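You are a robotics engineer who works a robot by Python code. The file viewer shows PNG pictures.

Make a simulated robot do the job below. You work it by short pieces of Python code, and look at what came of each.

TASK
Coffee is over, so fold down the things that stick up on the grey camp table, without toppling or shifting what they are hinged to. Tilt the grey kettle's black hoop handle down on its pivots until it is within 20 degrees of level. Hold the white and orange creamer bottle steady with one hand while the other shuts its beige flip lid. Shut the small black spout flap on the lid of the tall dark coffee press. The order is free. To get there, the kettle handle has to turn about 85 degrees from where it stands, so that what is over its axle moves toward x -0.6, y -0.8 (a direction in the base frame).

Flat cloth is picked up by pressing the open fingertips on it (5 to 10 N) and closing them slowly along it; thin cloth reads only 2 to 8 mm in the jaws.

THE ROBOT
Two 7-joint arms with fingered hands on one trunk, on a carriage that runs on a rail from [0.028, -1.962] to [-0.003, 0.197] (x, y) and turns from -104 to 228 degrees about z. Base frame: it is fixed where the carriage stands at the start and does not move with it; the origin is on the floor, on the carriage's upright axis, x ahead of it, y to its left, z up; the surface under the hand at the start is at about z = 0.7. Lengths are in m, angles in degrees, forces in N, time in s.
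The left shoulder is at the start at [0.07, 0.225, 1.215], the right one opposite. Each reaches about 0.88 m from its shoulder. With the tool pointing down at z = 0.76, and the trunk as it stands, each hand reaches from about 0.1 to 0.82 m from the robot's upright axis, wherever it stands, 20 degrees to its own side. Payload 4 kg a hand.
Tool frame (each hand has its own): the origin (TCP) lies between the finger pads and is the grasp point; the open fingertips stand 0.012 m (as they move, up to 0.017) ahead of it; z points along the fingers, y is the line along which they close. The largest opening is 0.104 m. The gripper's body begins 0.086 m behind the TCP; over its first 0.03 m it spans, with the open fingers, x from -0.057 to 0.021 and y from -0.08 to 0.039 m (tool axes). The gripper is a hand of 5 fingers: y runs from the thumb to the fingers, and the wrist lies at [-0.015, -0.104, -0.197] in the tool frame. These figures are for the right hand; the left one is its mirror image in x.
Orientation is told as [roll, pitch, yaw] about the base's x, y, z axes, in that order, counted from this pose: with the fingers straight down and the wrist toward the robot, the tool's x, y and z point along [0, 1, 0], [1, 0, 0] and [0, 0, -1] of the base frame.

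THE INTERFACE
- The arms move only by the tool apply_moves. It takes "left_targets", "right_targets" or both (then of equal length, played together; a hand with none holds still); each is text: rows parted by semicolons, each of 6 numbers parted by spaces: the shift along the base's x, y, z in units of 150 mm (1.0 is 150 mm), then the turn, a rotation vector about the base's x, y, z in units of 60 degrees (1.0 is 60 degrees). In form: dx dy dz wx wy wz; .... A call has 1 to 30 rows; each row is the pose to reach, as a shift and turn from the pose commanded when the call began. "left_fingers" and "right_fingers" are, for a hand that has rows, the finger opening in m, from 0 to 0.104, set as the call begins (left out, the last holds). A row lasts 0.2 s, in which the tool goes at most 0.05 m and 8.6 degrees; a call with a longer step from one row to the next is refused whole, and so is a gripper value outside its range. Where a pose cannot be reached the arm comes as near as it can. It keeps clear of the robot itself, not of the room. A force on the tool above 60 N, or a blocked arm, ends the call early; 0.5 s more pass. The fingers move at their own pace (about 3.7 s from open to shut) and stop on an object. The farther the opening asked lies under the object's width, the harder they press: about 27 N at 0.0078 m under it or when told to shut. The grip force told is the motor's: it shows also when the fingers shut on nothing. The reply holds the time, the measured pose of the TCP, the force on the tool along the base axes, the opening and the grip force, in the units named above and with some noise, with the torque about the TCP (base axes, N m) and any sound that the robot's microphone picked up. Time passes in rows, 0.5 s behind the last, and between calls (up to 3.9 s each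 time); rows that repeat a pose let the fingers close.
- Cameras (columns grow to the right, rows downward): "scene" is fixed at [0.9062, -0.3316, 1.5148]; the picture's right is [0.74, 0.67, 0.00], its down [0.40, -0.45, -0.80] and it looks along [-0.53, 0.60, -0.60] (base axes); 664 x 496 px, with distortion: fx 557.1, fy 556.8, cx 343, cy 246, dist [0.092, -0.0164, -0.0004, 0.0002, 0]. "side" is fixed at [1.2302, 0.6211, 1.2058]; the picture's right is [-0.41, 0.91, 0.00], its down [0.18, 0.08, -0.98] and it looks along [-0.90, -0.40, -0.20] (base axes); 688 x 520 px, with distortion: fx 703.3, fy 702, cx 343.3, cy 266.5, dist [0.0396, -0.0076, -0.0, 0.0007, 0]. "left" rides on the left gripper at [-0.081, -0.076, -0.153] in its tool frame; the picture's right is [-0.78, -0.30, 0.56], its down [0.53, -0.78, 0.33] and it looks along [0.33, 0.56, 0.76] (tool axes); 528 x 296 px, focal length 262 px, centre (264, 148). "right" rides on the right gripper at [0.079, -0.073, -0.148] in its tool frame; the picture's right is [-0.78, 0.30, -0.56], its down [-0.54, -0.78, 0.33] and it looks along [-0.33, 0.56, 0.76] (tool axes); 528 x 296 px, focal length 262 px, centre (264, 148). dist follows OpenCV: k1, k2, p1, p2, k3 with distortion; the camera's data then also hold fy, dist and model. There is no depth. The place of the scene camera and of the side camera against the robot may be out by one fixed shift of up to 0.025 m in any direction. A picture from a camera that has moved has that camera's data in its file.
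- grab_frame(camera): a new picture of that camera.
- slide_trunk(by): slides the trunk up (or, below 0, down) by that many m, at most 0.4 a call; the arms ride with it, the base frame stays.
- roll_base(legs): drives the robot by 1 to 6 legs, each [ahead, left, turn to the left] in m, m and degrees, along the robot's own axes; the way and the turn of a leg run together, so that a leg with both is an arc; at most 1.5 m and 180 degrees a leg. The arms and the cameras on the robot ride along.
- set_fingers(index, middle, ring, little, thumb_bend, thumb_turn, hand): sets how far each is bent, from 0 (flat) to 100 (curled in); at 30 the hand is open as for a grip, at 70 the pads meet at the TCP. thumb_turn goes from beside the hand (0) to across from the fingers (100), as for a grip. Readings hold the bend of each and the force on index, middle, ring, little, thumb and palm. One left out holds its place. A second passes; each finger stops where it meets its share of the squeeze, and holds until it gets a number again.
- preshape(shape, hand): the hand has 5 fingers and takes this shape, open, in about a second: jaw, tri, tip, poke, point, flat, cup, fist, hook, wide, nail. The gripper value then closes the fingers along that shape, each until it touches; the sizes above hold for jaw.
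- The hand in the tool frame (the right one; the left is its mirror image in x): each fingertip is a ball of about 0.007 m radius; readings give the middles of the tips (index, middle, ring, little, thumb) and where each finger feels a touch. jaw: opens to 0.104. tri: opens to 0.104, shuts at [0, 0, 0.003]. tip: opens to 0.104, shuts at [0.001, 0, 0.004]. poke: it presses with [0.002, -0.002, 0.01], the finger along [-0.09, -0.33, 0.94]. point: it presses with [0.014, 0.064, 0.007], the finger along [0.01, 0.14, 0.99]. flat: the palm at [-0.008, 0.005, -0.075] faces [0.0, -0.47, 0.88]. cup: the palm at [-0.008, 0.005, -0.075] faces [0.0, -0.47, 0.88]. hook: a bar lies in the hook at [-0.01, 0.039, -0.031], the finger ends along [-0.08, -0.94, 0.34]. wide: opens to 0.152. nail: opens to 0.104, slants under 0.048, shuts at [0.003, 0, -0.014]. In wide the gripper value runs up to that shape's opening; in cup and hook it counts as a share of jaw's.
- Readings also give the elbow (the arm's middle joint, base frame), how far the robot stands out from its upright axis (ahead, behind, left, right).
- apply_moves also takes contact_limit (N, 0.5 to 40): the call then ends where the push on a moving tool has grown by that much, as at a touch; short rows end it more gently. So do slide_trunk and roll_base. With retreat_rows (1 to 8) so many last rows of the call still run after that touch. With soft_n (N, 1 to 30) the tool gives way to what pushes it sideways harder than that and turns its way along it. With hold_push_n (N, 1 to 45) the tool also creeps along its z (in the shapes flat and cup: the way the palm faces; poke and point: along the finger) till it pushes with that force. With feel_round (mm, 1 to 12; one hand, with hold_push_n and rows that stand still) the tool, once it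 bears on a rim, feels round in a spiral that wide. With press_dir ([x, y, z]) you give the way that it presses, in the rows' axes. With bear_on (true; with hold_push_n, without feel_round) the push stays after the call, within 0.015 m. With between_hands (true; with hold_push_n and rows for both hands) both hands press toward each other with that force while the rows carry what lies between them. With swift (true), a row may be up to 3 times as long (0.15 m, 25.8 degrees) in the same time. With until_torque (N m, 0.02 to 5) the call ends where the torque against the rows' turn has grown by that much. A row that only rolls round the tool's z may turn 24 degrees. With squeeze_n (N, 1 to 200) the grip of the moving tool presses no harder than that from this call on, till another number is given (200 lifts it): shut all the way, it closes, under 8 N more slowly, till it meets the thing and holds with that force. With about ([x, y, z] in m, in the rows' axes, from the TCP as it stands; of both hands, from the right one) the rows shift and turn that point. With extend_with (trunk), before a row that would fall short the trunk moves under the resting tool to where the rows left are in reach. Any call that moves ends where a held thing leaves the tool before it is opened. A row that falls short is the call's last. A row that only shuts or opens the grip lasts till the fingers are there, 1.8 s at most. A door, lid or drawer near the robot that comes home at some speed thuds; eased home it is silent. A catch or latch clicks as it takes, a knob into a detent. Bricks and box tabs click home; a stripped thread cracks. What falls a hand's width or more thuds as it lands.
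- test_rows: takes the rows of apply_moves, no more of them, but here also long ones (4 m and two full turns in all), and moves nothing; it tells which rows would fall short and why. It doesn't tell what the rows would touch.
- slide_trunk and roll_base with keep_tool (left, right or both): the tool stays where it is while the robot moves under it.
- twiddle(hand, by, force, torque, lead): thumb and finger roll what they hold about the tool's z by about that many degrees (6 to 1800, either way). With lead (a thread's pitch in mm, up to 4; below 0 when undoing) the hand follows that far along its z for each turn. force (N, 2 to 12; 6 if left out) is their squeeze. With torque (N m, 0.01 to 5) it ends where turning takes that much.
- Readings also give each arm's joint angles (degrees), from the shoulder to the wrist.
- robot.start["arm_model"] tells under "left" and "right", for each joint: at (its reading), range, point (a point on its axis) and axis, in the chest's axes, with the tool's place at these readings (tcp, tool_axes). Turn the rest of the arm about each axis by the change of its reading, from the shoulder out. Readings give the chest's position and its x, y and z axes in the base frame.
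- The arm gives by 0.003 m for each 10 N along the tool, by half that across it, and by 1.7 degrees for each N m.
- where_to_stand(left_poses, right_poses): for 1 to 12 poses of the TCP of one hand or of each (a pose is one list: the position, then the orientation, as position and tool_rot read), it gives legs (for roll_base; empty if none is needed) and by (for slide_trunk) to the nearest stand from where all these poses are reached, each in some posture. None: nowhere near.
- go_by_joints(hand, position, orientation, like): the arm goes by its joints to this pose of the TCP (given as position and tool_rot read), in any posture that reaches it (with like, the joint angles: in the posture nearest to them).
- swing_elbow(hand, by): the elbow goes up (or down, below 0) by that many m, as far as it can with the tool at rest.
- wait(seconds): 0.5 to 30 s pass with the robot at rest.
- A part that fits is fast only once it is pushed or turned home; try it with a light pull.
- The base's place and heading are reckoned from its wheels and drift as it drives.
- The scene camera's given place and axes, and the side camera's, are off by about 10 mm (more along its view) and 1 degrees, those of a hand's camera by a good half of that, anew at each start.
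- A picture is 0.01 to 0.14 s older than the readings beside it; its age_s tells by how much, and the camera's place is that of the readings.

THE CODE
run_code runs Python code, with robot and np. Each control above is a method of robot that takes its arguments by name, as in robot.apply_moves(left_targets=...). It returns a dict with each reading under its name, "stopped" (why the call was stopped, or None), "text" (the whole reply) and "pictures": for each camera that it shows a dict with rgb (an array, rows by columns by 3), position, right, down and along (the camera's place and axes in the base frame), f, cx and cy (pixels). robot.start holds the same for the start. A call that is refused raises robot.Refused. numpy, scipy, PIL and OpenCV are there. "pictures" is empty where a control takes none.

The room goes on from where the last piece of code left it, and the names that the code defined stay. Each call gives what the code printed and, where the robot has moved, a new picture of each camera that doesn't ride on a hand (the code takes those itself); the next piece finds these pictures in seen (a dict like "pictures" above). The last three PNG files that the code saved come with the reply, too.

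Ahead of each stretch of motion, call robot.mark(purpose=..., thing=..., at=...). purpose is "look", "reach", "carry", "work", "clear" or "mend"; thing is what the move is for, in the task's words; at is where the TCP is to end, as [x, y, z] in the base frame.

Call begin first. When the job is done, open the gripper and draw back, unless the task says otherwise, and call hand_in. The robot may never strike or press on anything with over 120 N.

Request:
begin()

```text
The code runs in /workdir/runs/start0.
time: 0.0
left_position: [0.4625, 0.4398, 1.1643]
left_tool_rot: [0.0, 0.0, 0.0]
left_contact_force: [0.9, 0.4, -0.1]
left_moment: [-0.01, 0.03, -0.01]
left_grip_width: 0.1037
left_gripper_force: 0.1
left_shape: jaw
left_bend: [30.0, 30.0, 30.0, 30.0, 30.0, 97.0]
left_finger forces: [0.0, 0.0, 0.0, 0.0, 0.0, 0.1]
left_fingertips: [[-0.0065, 0.0584, 0.0027], [0.0114, 0.0592, 0.0042], [0.0282, 0.0602, 0.0], [0.0431, 0.0572, -0.0192], [0.0, -0.0588, 0.002]]
left_joint angles: [33.1, 79.4, 1.6, 113.3, 79.3, -92.0, 22.6]
left_elbow: [0.1199, 0.5594, 1.1725]
right_position: [0.4493, 0.0383, 1.2211]
right_tool_rot: [0.0, 0.1, 0.0]
right_contact_force: [0.0, -0.1, -0.3]
right_moment: [-0.01, 0.01, -0.05]
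right_grip_width: 0.1037
right_gripper_force: 0.0
right_shape: jaw
right_bend: [30.0, 30.0, 30.0, 30.0, 30.0, 97.0]
right_finger forces: [0.0, 0.0, 0.0, 0.0, 0.0, 0.0]
right_fingertips: [[0.0056, 0.0579, 0.0033], [-0.0108, 0.0593, 0.0042], [-0.0276, 0.0581, -0.0001], [-0.0432, 0.0565, -0.019], [0.0004, -0.0598, 0.0021]]
right_joint angles: [108.9, 12.9, -71.7, 107.5, -103.3, 108.2, -90.4]
right_elbow: [0.3883, -0.2847, 1.3289]
trunk travel left (down, up): [-0.71, 0.23]
robot x, y, heading: [-0.0024, 0.0015, -0.1]
stands out: [0.539, 0.228, 0.629, 2.184]
chest position: [0.001, 0.0006, 1.2148]
chest axes: [[1.0, 0.0, 0.0], [0.0, 1.0, 0.0], [0.0, 0.0, 1.0]]
at 0 s; pictures: scene, side
```

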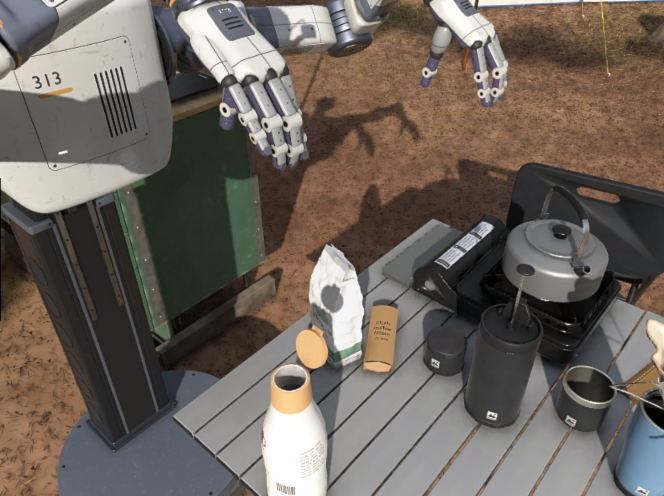

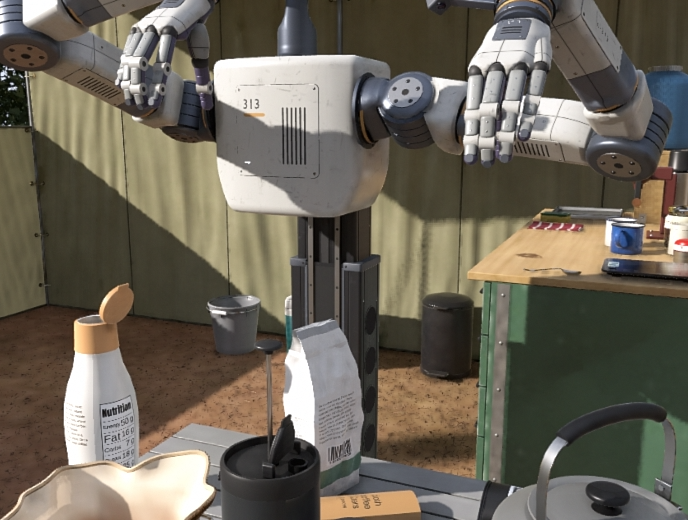

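```python
from PIL import Image
import cv2, os
print(robot.start.keys())
for k,v in robot.start['pictures'].items():
    print(k,{a:b for a,b in v.items() if a!='rgb'})
P0={}
for c in ['scene','side','left','right']:
    r=robot.grab_frame(camera=c)
    P0[c]=r['pictures'][c]
    print(c,{a:b for a,b in P0[c].items() if a!='rgb'})
def save(p,name,box=None,s=2):
    im=Image.fromarray(np.asarray(p['rgb']).astype(np.uint8))
    if box: im=im.crop(box)
    im=im.resize((int(im.width*s),int(im.height*s)),Image.LANCZOS)
    im.save(name)
save(P0['left'],'l.png');save(P0['right'],'r.png');save(P0['scene'],'s.png')
print(robot.start['arm_model'])
```

```text
dict_keys(['stopped', 'text', 'time', 'left_position', 'left_tool_rot', 'left_contact_force', 'left_moment', 'left_grip_width', 'left_gripper_force', 'left_shape', 'left_bend', 'left_finger forces', 'left_fingertips', 'left_joint angles', 'left_elbow', 'right_position', 'right_tool_rot', 'right_contact_force', 'right_moment', 'right_grip_width', 'right_gripper_force', 'right_shape', 'right_bend', 'right_finger forces', 'right_fingertips', 'right_joint angles', 'right_elbow', 'trunk travel left (down, up)', 'robot x, y, heading', 'stands out', 'chest position', 'chest axes', 'pictures', 'arm_model'])
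scene {'position': array([ 0.9062, -0.3316,  1.5148]), 'right': array([0.7439, 0.6683, 0.    ]), 'down': array([ 0.4006, -0.446 , -0.8004]), 'along': array([-0.5348,  0.5954, -0.5995]), 'f': 557.1, 'cx': 343.0, 'cy': 246.0, 'fy': 556.8, 'dist': array([ 0.092 , -0.0164, -0.0004,  0.0002,  0.    ]), 'model': 'radial', 'age_s': 0.077}
right {'position': array([0.3756, 0.1172, 1.3679]), 'right': array([ 0.2967, -0.7759,  0.5567]), 'down': array([-0.7767, -0.5352, -0.332 ]), 'along': array([ 0.5555, -0.3339, -0.7616]), 'f': 262.4, 'cx': 264.0, 'cy': 148.0, 'age_s': 0.032}
left {'position': array([0.386 , 0.3595, 1.3162]), 'right': array([-0.2962, -0.7751, -0.5582]), 'down': array([-0.7759,  0.5361, -0.3327]), 'along': array([ 0.557 ,  0.3346, -0.7601]), 'f': 262.4, 'cx': 264.0, 'cy': 148.0, 'age_s': 0.037}
side {'position': array([1.2302, 0.6211, 1.2058]), 'right': array([-0.4066,  0.9136,  0.    ]), 'down': array([ 0.1829,  0.0814, -0.9798]), 'along': array([-0.8951, -0.3984, -0.2002]), 'f': 703.3, 'cx': 343.3, 'cy': 266.5, 'fy': 702.0, 'dist': array([ 0.0396, -0.0076, -0.    ,  0.0007,  0.    ]), 'model': 'radial', 'age_s': 0.043}
scene {'position': array([ 0.9062, -0.3316,  1.5148]), 'right': array([0.7439, 0.6683, 0.    ]), 'down': array([ 0.4006, -0.446 , -0.8004]), 'along': array([-0.5348,  0.5954, -0.5995]), 'f': 557.1, 'cx': 343.0, 'cy': 246.0, 'fy': 556.8, 'dist': array([ 0.092 , -0.0164, -0.0004,  0.0002,  0.    ]), 'model': 'radial', 'age_s': 0.077}
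side {'position': array([1.2302, 0.6211, 1.2058]), 'right': array([-0.4066,  0.9136,  0.    ]), 'down': array([ 0.1829,  0.0814, -0.9798]), 'along': array([-0.8951, -0.3984, -0.2002]), 'f': 703.3, 'cx': 343.3, 'cy': 266.5, 'fy': 702.0, 'dist': array([ 0.0396, -0.0076, -0.    ,  0.0007,  0.    ]), 'model': 'radial', 'age_s': 0.043}
left {'position': array([0.386 , 0.3595, 1.3162]), 'right': array([-0.2962, -0.7751, -0.5582]), 'down': array([-0.7759,  0.5361, -0.3327]), 'along': array([ 0.557 ,  0.3346, -0.7601]), 'f': 262.4, 'cx': 264.0, 'cy': 148.0, 'age_s': 0.037}
right {'position': array([0.3756, 0.1172, 1.3679]), 'right': array([ 0.2967, -0.7759,  0.5567]), 'down': array([-0.7767, -0.5352, -0.332 ]), 'along': array([ 0.5555, -0.3339, -0.7616]), 'f': 262.4, 'cx': 264.0, 'cy': 148.0, 'age_s': 0.032}
{'left': {'at': [33.09, 79.38, 1.56, 113.27, 79.29, -91.99, 22.59], 'range': [[-66.0, 170.0], [-23.0, 147.0], [-147.0, 147.0], [2.0, 144.0], [-164.0, 164.0], [-115.0, 115.0], [-172.0, 172.0]], 'point': [[0.07, 0.155, 0.0], [0.07, 0.225, 0.0], [0.0802, 0.3252, -0.0157], [0.1207, 0.5593, -0.0411], [0.2023, 0.5381, 0.0202], [0.3582, 0.4546, 0.1471], [0.3913, 0.4546, 0.1032]], 'axis': [[0.0, -1.0, 0.0], [0.8378, 0.0, 0.546], [-0.1006, -0.9829, 0.1544], [0.5593, -0.1843, -0.8083], [-0.7162, 0.3837, -0.583], [-0.3064, -0.9234, -0.2313], [-0.6018, -0.0004, 0.7986]], 'slides': [False, False, False, False, False, False, False], 'tcp': [0.4626, 0.4397, -0.0502], 'tool_axes': [[-0.0005, 1.0, 0.0001], [1.0, 0.0005, 0.0], [0.0, 0.0001, -1.0]]}, 'right': {'at': [108.87, 12.89, -71.74, 107.51, -103.35, 108.19, -90.39], 'range': [[-66.0, 170.0], [-23.0, 147.0], [-147.0, 147.0], [2.0, 144.0], [-164.0, 164.0], [-115.0, 115.0], [-172.0, 172.0]], 'point': [[0.07, -0.155, 0.0], [0.07, -0.225, 0.0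], [0.1641, -0.2477, 0.0322], [0.3856, -0.2823, 0.1145], [0.385, -0.1837, 0.1487], [0.3452, 0.023, 0.2038], [0.3783, 0.023, 0.1599]], 'axis': [[0.0, -1.0, 0.0], [0.3235, 0.0, -0.9462], [0.9224, -0.223, 0.3154], [-0.3733, -0.3055, 0.8759], [-0.1831, 0.9499, 0.2533], [-0.7987, 0.0065, -0.6017], [0.6017, 0.0003, -0.7987]], 'slides': [False, False, False, False, False, False, False], 'tcp': [0.4496, 0.038, 0.0065], 'tool_axes': [[-0.0005, 1.0, 0.0], [1.0, 0.0005, -0.0002], [-0.0002, 0.0, -1.0]]}}
at 0 s; pictures: l.png, r.png, s.png
```

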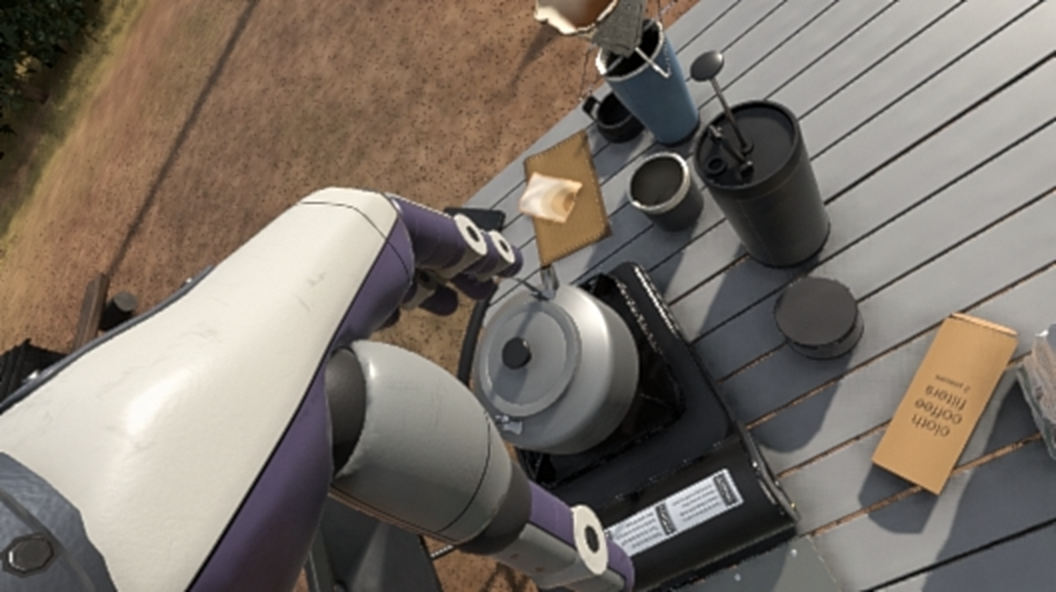

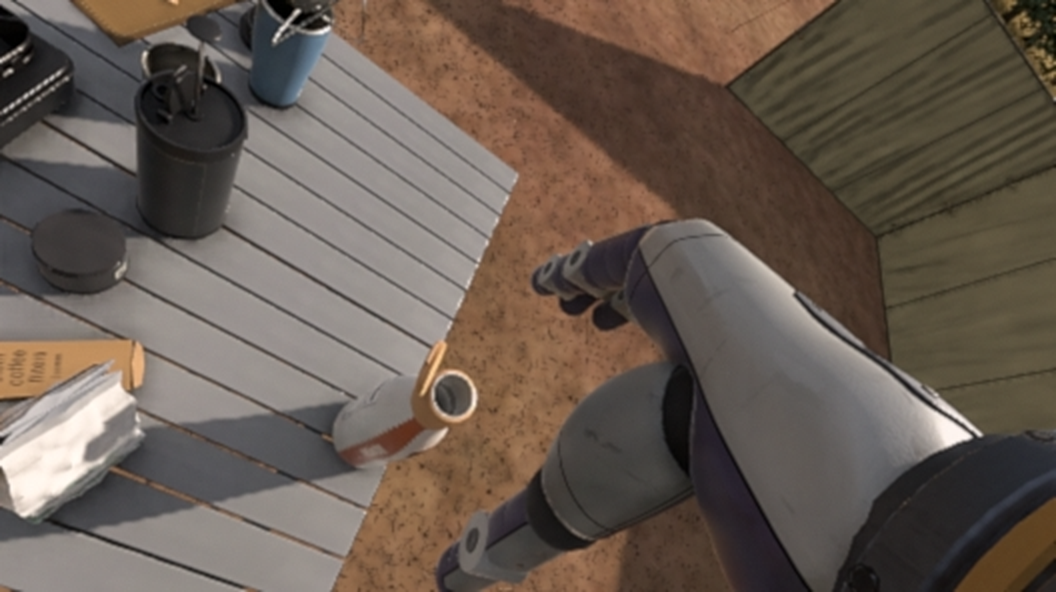

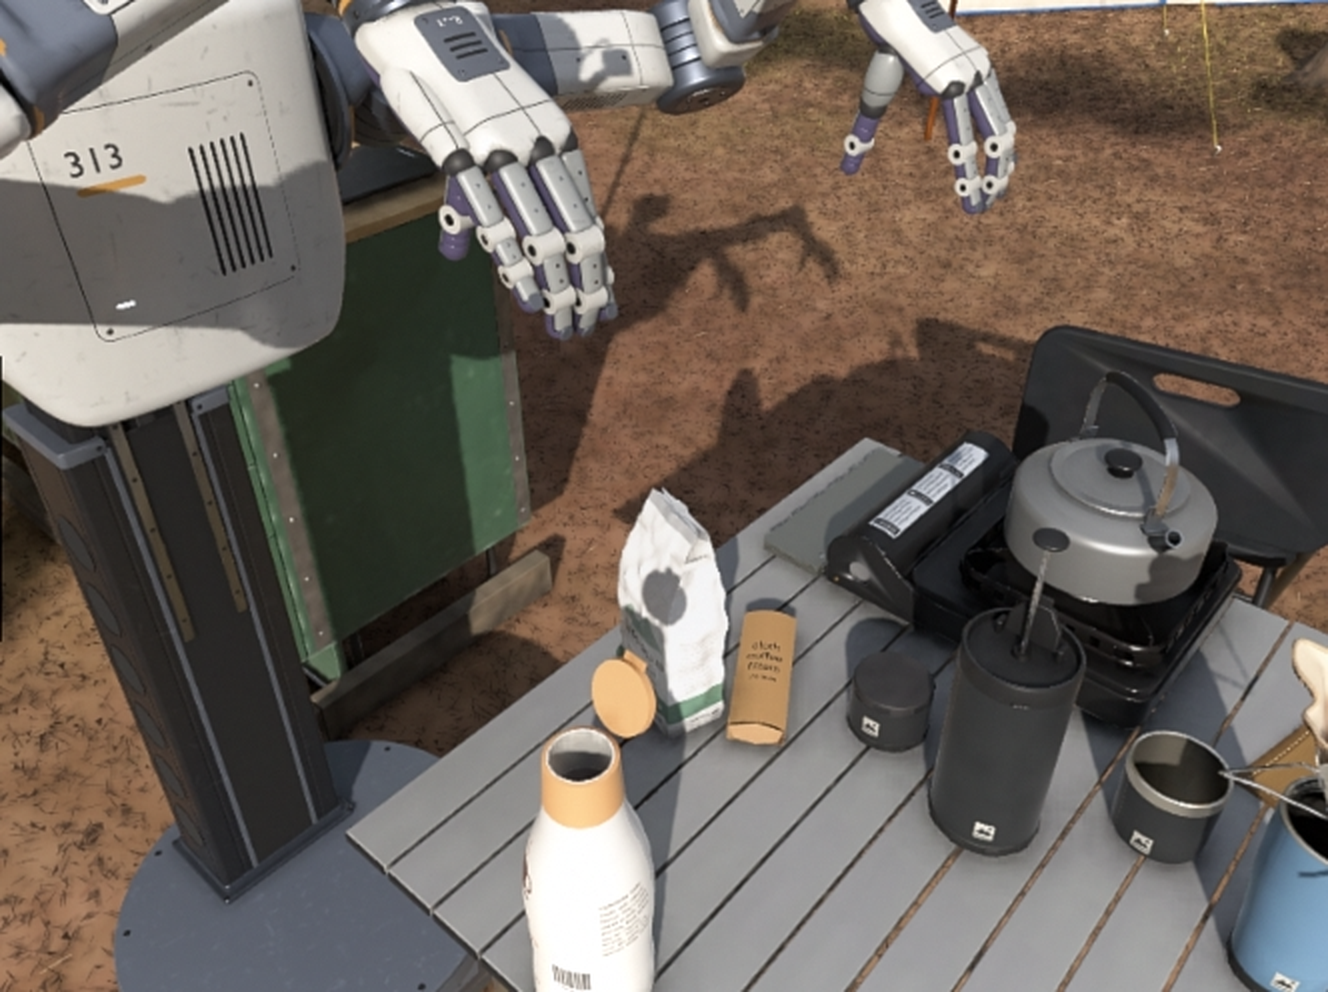

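```python
from PIL import ImageDraw
def avg(c,n=6):
    ps=[robot.grab_frame(camera=c)['pictures'][c] for i in range(n)]
    p=dict(ps[-1]); p['rgb']=np.mean([np.asarray(q['rgb']).astype(float) for q in ps],0)
    return p
def crop(p,box,s=6,gamma=1.0,grid=10):
    a=np.asarray(p['rgb']).astype(float)/255
    a=(np.clip(a,0,1)**gamma*255).astype(np.uint8)
    im=Image.fromarray(a).crop(box)
    im=im.resize((int(im.width*s),int(im.height*s)),Image.BICUBIC)
    d=ImageDraw.Draw(im)
    if grid:
        for x in range((box[0]//grid+1)*grid,box[2],grid):
            X=(x-box[0]+.5)*s; d.line([X,0,X,6],fill=(255,255,0)); d.text((X-8,7),str(x),fill=(255,255,0))
            for y in range((box[1]//grid+1)*grid,box[3],grid):
                Y=(y-box[1]+.5)*s; d.point([X,Y],fill=(255,255,0))
        for y in range((box[1]//grid+1)*grid,box[3],grid):
            Y=(y-box[1]+.5)*s; d.line([0,Y,6,Y],fill=(255,255,0)); d.text((8,Y-5),str(y),fill=(255,255,0))
    return im
def hcat(ims,name):
    W=sum(i.width for i in ims);H=max(i.height for i in ims)
    o=Image.new('RGB',(W,H));x=0
    for i in ims:o.paste(i,(x,0));x+=i.width
    o.save(name)
P0={c:avg(c) for c in ['scene','side','left','right']}
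hcat([crop(P0['scene'],(470,255,560,355),7,0.6),crop(P0['side'],(215,400,330,500),7,0.6)],'a.png')
hcat([crop(P0['left'],(335,20,420,110),8,0.6),crop(P0['right'],(55,0,135,90),8,0.6)],'b.png')
hcat([crop(P0['scene'],(495,175,615,305),6,0.8),crop(P0['side'],(520,390,688,520),4.5,0.8)],'c.png')
print(robot.grab_frame(camera='left')['text'])
```

```text
taken
at 0 s; pictures: a.png, b.png, c.png
```

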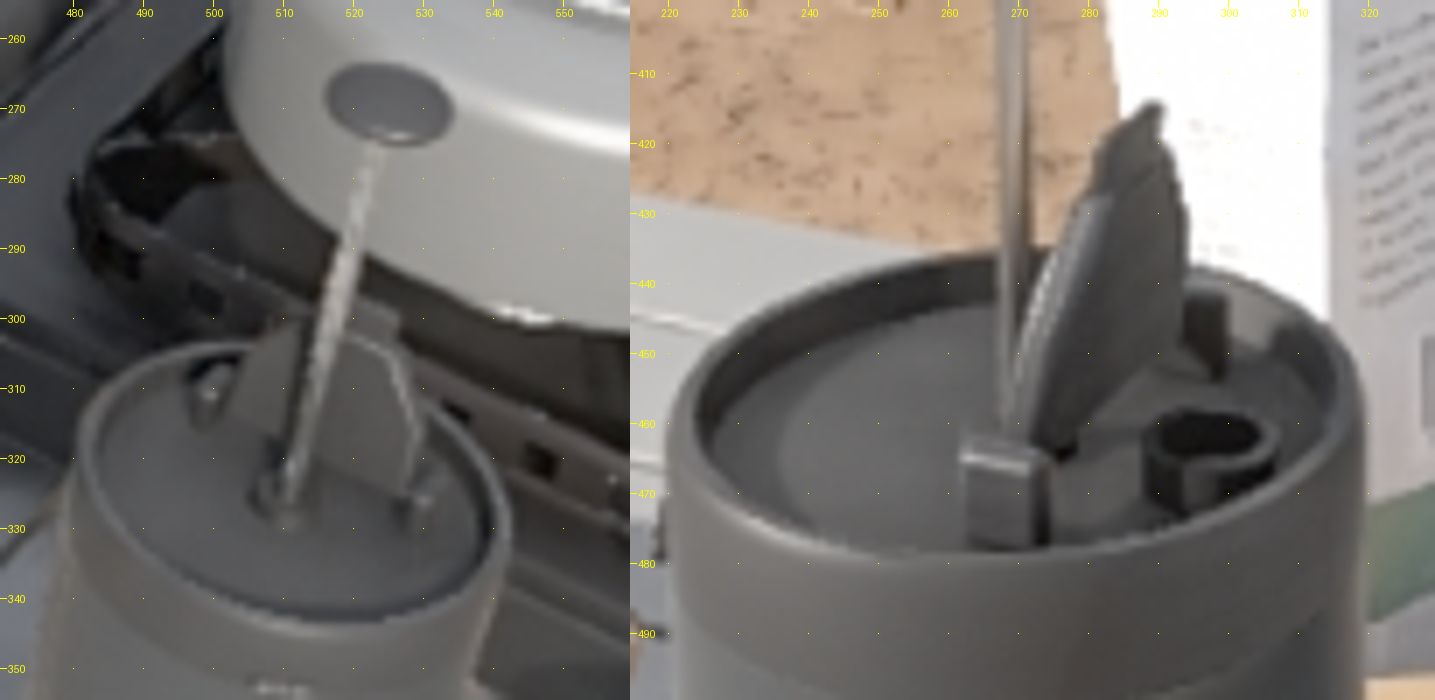

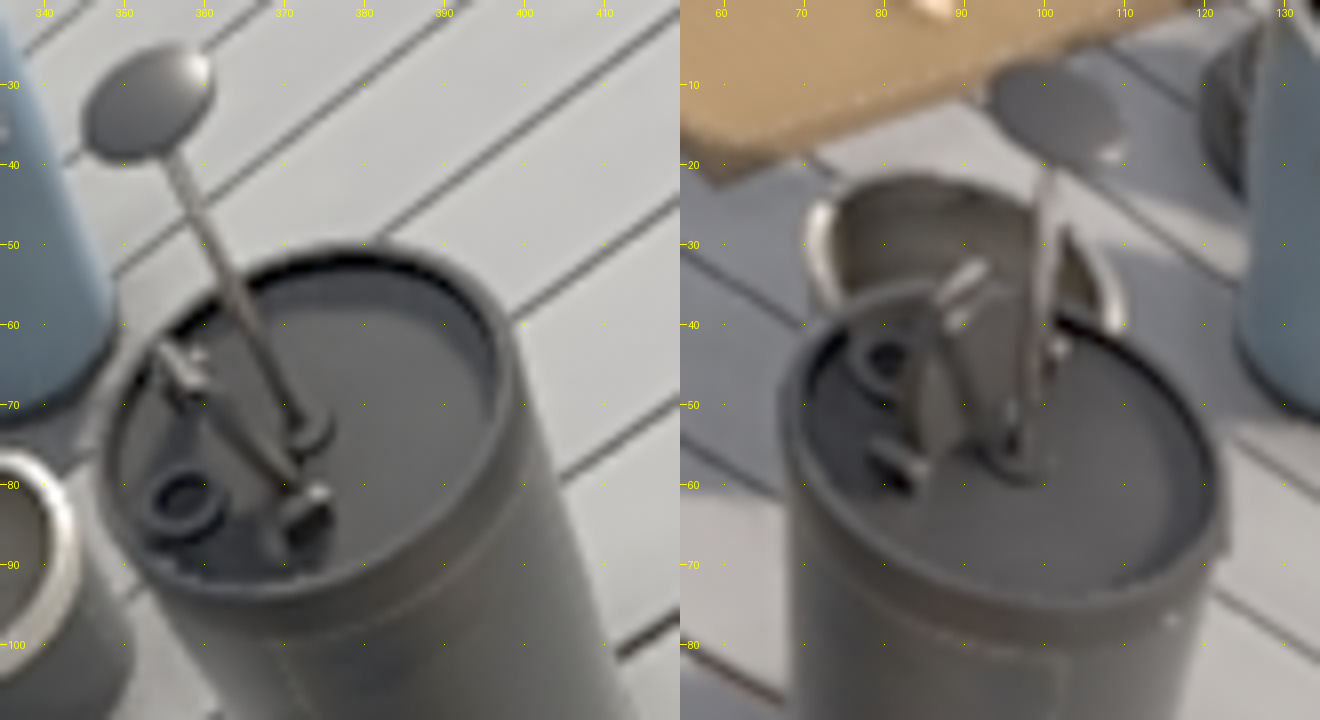

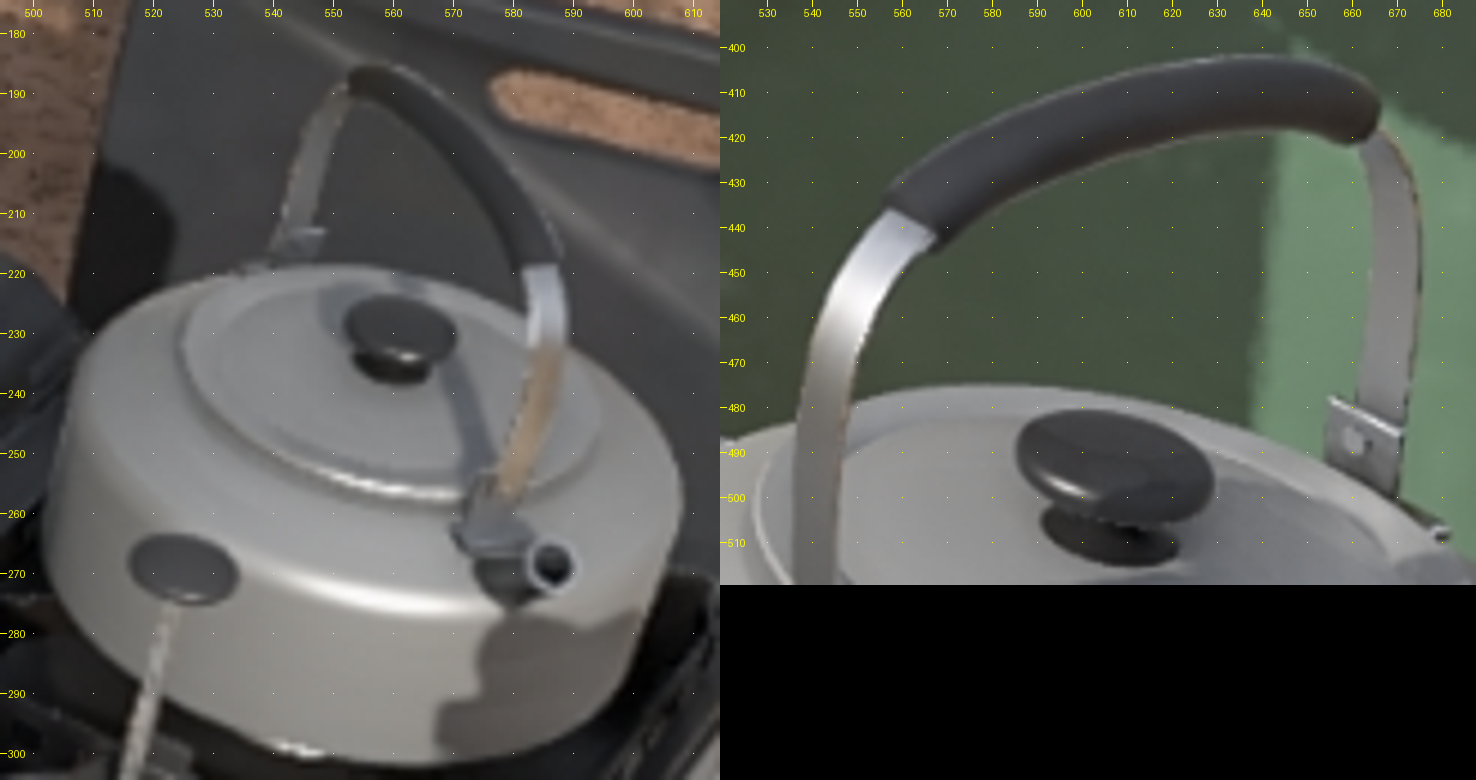

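```python
hcat([crop(P0['scene'],(255,315,345,425),7,1),crop(P0['side'],(60,270,150,380),7,1)],'a.png')
hcat([crop(P0['right'],(160,155,250,245),8,1),crop(P0['left'],(225,120,330,235),6.5,0.7)],'b.png')
hcat([crop(P0['side'],(240,310,375,520),4.2,0.8),crop(P0['scene'],(295,235,410,385),6,1)],'c.png')
```

```text
at 0 s; pictures: a.png, b.png, c.png
```

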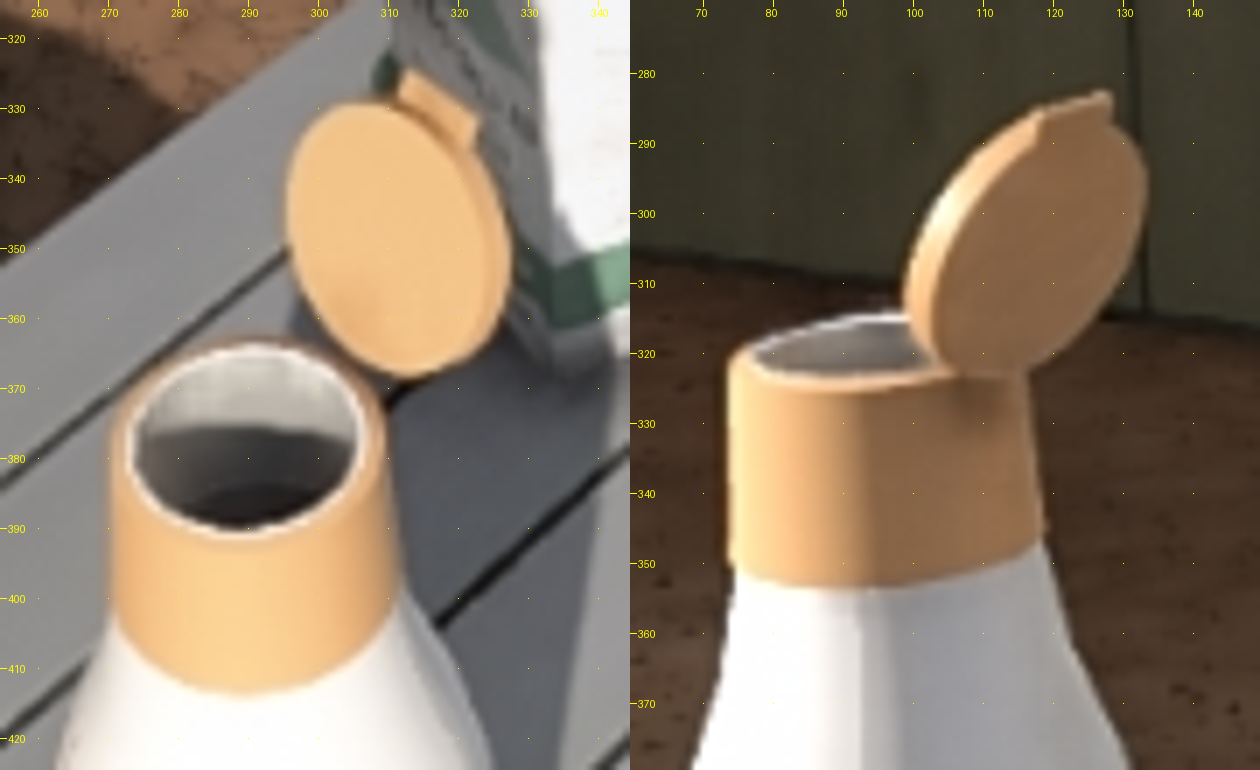

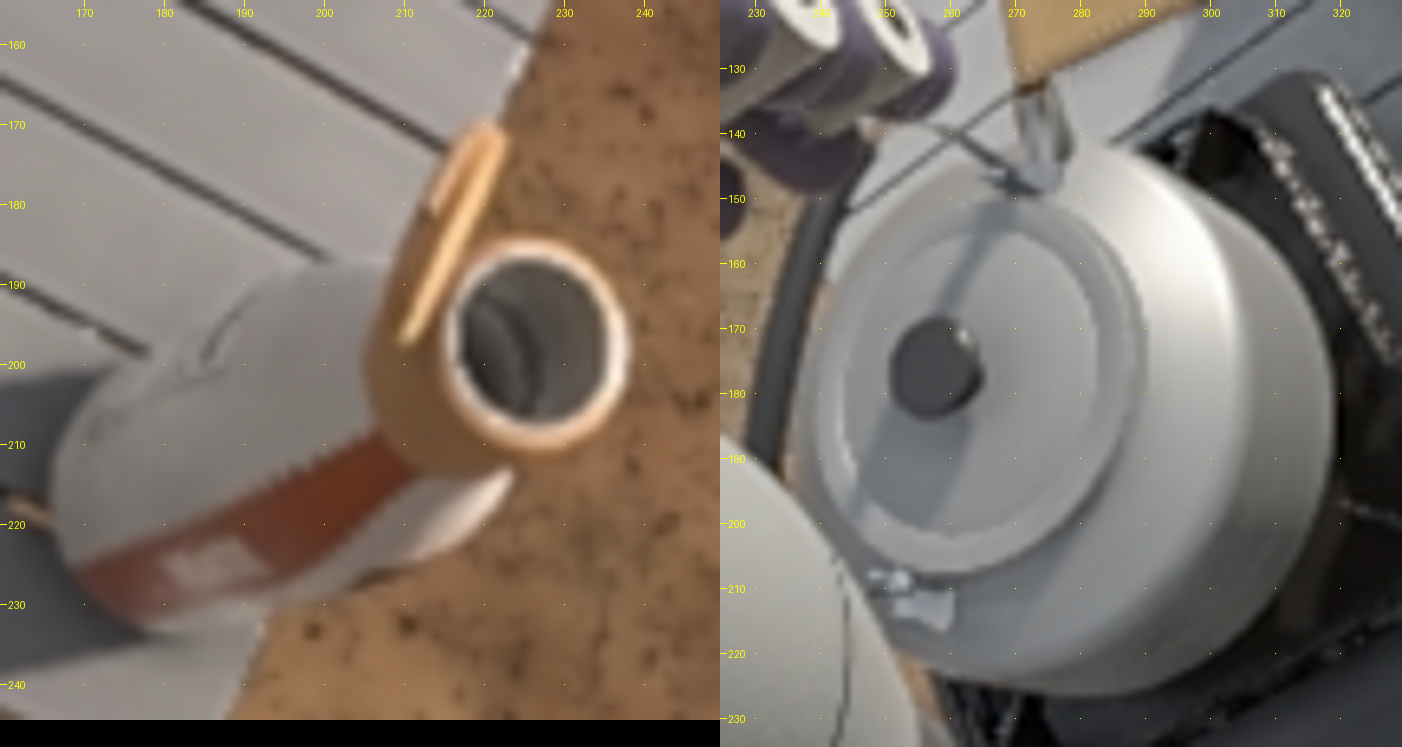

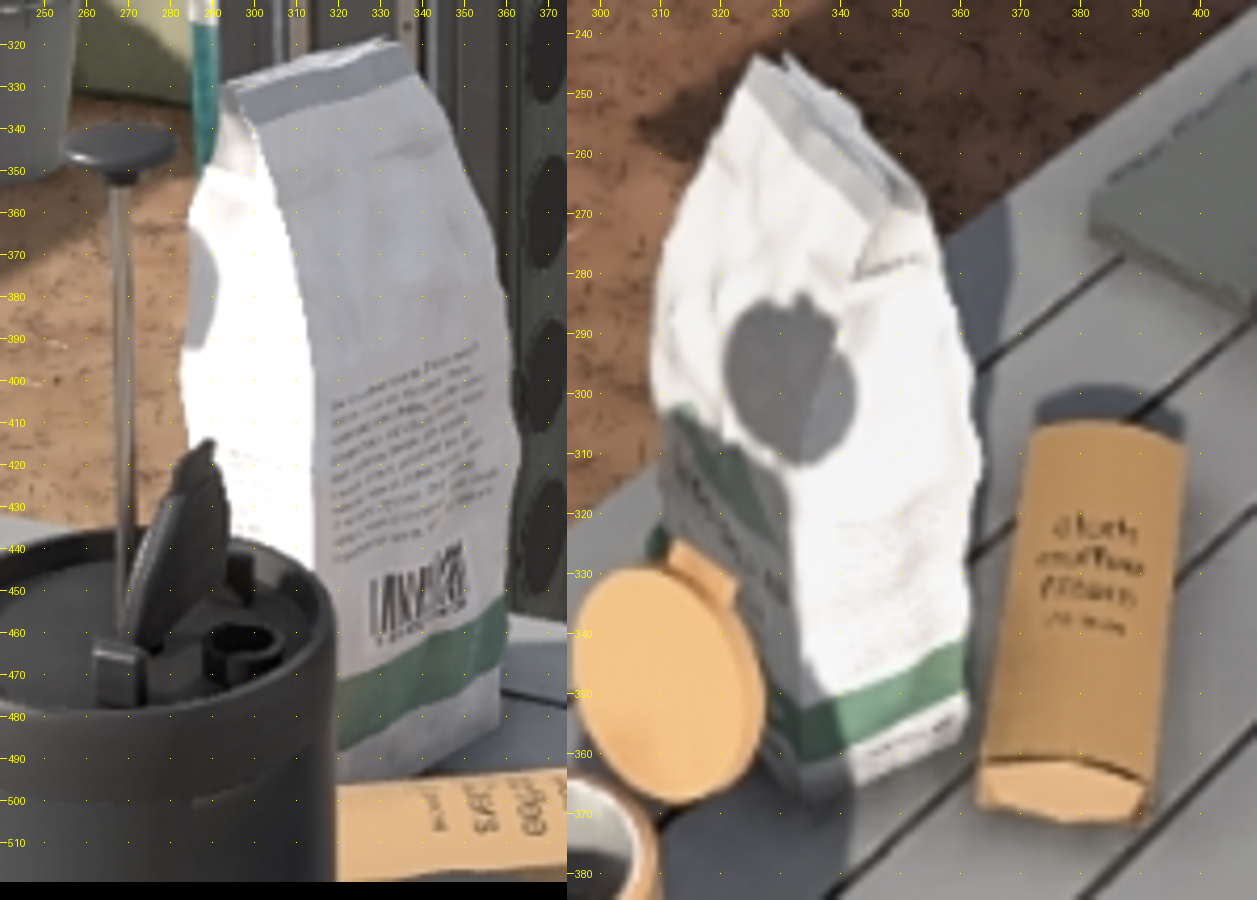

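```python
from scipy.spatial.transform import Rotation as Rot
from scipy.optimize import least_squares
np.set_printoptions(precision=4,suppress=True,linewidth=150)
R0=np.array([[0,1,0],[1,0,0],[0,0,-1.]]).T
def rpy2R(rpy): return Rot.from_euler('xyz',rpy,degrees=True).as_matrix()@R0
def R2rpy(R): return Rot.from_matrix(R@R0.T).as_euler('xyz',degrees=True)
def camR(p):
    M=np.array([p['right'],p['down'],p['along']],float); U,_,V=np.linalg.svd(M); return U@V
def Kd(p):
    return np.array([[p['f'],0,p['cx']],[0,p.get('fy',p['f']),p['cy']],[0,0,1.]]),np.array(p.get('dist',np.zeros(5)),float)
def proj(p,X):
    X=np.atleast_2d(np.asarray(X,float)); Y=(X-p['position'])@camR(p).T
    K,d=Kd(p)
    x=Y[:,0]/Y[:,2];y=Y[:,1]/Y[:,2];r2=x*x+y*y
    k=1+d[0]*r2+d[1]*r2**2+d[4]*r2**3
    xd=x*k+2*d[2]*x*y+d[3]*(r2+2*x*x); yd=y*k+d[2]*(r2+2*y*y)+2*d[3]*x*y
    return np.stack([K[0,0]*xd+K[0,2],K[1,1]*yd+K[1,2]],1)
def ray(p,uv):
    K,d=Kd(p); q=cv2.undistortPoints(np.array([[uv]],float),K,d)[0,0]
    v=camR(p).T@np.array([q[0],q[1],1.]); return np.array(p['position'],float),v/np.linalg.norm(v)
def tri(obs):
    A=np.zeros((3,3));b=np.zeros(3)
    for p,uv in obs:
        o,v=ray(p,uv);M=np.eye(3)-np.outer(v,v);A+=M;b+=M@o
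    X=np.linalg.solve(A,b)
    return X,[np.round(proj(p,X)[0]-uv,1) for p,uv in obs]
def onz(p,uv,z):
    o,v=ray(p,uv);return o+v*(z-o[2])/v[2]
def tips(r,h):
    return np.array(r[h+'_position'])+np.array(r[h+'_fingertips'])@rpy2R(r[h+'_tool_rot']).T
def mark_pts(im,box,s,uvs,col=(255,0,0),rad=3):
    d=ImageDraw.Draw(im)
    for u,v in uvs:
        X=(u-box[0]+.5)*s;Y=(v-box[1]+.5)*s
        d.ellipse([X-rad,Y-rad,X+rad,Y+rad],outline=col)
    return im
S=robot.start
obs={
 'knob':{'scene':(525,269),'side':(268,344.5),'left':(353,32.5),'right':(101.7,13.7)},
 'lidc':{'scene':(511.5,324),'side':(269.3,457),'left':(372.8,71.7),'right':(95,54.6)},
 'flaptip':{'scene':(521,298),'side':(286,417.5),'left':(356.5,65),'right':(89.5,34.5)},
 'postA':{'scene':(529.5,325.5),'side':(267.8,463.3),'right':(101.5,42.5)},
 'postB':{'scene':(499,310.5),'side':(296,441.5),'left':(372.5,81.5),'right':(81.8,56.5)},
 'kknob':{'scene':(561,229),'side':(607.3,491),'left':(257.6,176)},
 'cmouth':{'scene':(289.8,377.2),'side':(95,319.2),'right':(226.5,197.3)},
 'ctab':{'scene':(317.5,328),'side':(122.5,284),'right':(216.5,175)},
 'kpivfar':{'scene':(544,215),'side':(661,487.5),'left':(252,208.5)},
 'gripfar':{'scene':(553,190),'side':(663,418)},
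 'gripnear':{'scene':(584.5,218.5),'side':(561.5,439)},
}
for k,o in obs.items():
    X,e=tri([(P0[c],uv) for c,uv in o.items()]); print(k,X,e)
ims=[]
for c,h,box in [('scene','right',(205,75,325,180)),('scene','left',(405,15,525,120))]:
    ims.append(mark_pts(crop(P0[c],box,6),box,6,proj(P0[c],tips(S,h))))
hcat(ims,'a.png');ims=[]
for c,h,box in [('side','right',(105,30,225,135)),('side','left',(440,75,560,180))]:
    ims.append(mark_pts(crop(P0[c],box,6),box,6,proj(P0[c],tips(S,h))))
hcat(ims,'b.png')
for c in ['scene','side']:
    for h in ['left','right']: print(c,h,proj(P0[c],tips(S,h)).round(1).tolist())
ims=[]
for c,box in [('left',(180,80,340,296)),('right',(190,80,350,296))]:
    ims.append(mark_pts(crop(P0[c],box,4),box,4,proj(P0[c],tips(S,c))))
hcat(ims,'c.png')
```

```text
knob [0.6847 0.2953 1.0051] [array([-2.7,  4.9]), array([-5.7, -3. ]), array([3.8, 3.6]), array([ -5.5, -10.9])]
lidc [0.6863 0.2957 0.8957] [array([-1.7,  5.2]), array([-5.1, -5.9]), array([1.2, 4.6]), array([-2.7, -6.6])]
flaptip [0.6856 0.3121 0.9378] [array([-1.3,  5.3]), array([-7.3, -5. ]), array([2.8, 4. ]), array([-5.8, -8.6])]
postA [0.7074 0.3056 0.8987] [array([-3.3,  5.6]), array([-6. , -3.7]), array([-6.8, -5.6])]
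postB [0.6615 0.3065 0.9025] [array([0.4, 4.2]), array([-9.6, -5.4]), array([2.5, 5.6]), array([-5.1, -7. ])]
kknob [0.6367 0.59   0.9002] [array([3.1, 2.5]), array([-14.1,  -4. ]), array([-3.8,  5.2])]
cmouth [ 0.5461 -0.032   0.9554] [array([-0.5,  3.5]), array([ 4.5, -1.5]), array([ 1.3, -1. ])]
ctab [0.548  0.017  1.0075] [array([-1.1,  3. ]), array([ 3.4, -1.4]), array([ 0.9, -1.4])]
kpivfar [0.5868 0.6321 0.888 ] [array([3.6, 2.8]), array([-13.5,  -3.6]), array([-3.7,  5.4])]
gripfar [0.5802 0.6393 0.948 ] [array([ 0.1, -0.8]), array([-0.9,  1.6])]
gripnear [0.6707 0.5661 0.9552] [array([0. , 0.8]), array([ 0.9, -1.5])]
scene left [[487.9, 108.7], [494.2, 106.2], [500.7, 100.6], [506.1, 85.4], [427.8, 88.5]]
scene right [[301.3, 164.7], [291.5, 171.3], [279.0, 173.2], [265.4, 162.0], [229.0, 133.2]]
side left [[457.9, 166.9], [475.1, 168.9], [491.7, 165.1], [508.4, 145.6], [489.8, 160.7]]
side right [[155.0, 112.7], [143.6, 113.4], [133.2, 109.9], [123.2, 94.6], [206.7, 112.9]]
at 0 s; pictures: a.png, b.png, c.png
```

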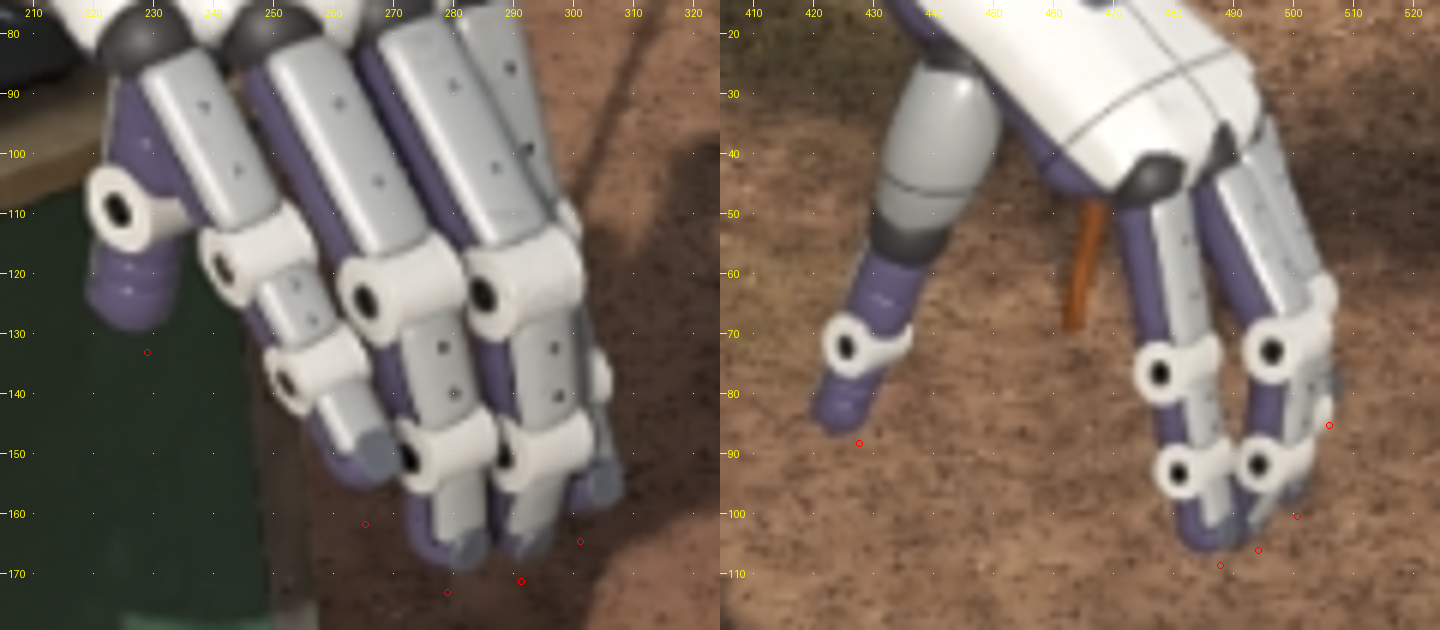

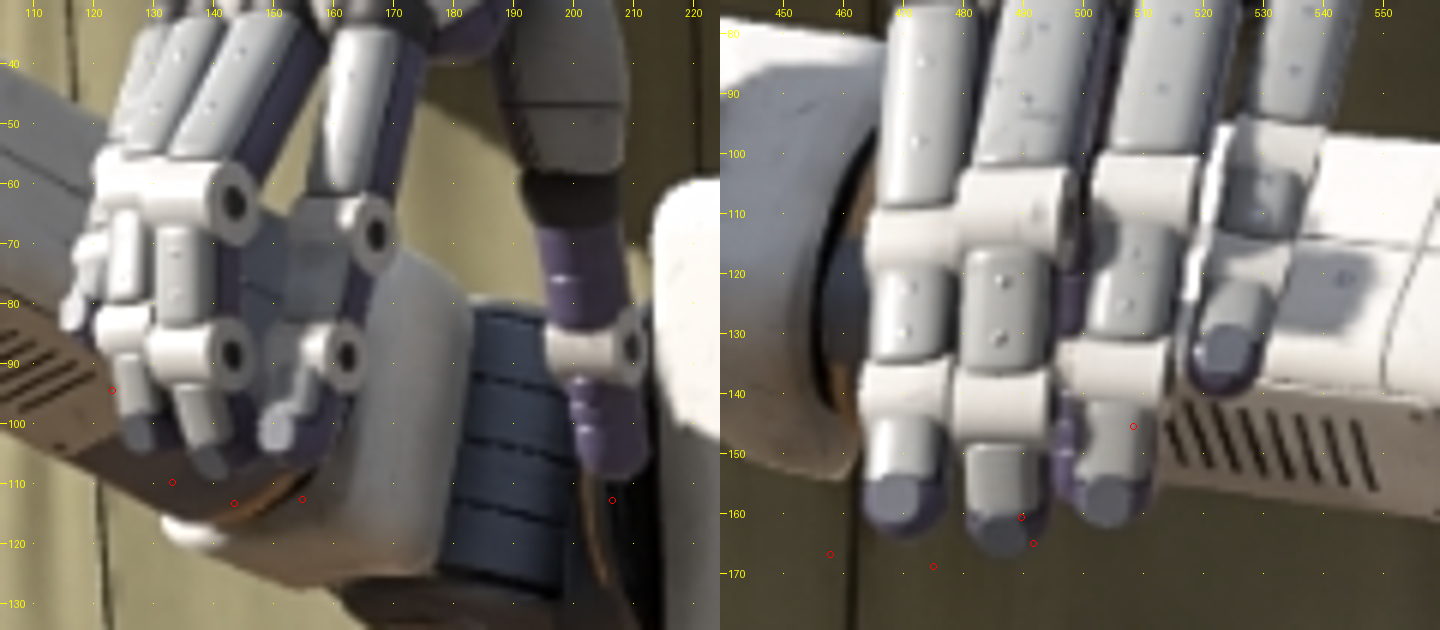

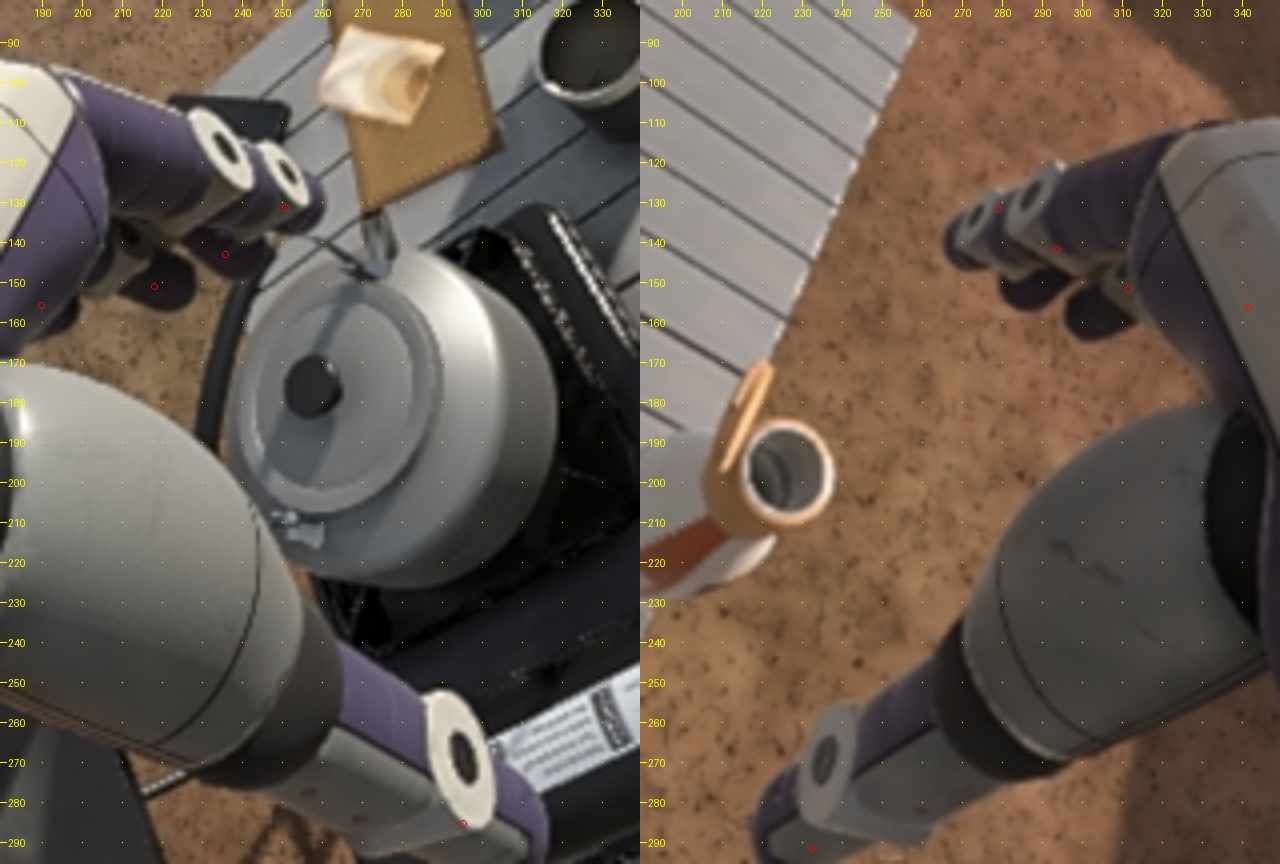

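```python
hcat([crop(P0['left'],(300,60,528,260),5,0.8)],'a.png')
hcat([crop(P0['right'],(0,0,270,296),4,0.8)],'b.png')
hcat([crop(P0['scene'],(350,205,664,496),4,0.8)],'c.png')
```

```text
at 0 s; pictures: a.png, b.png, c.png
```

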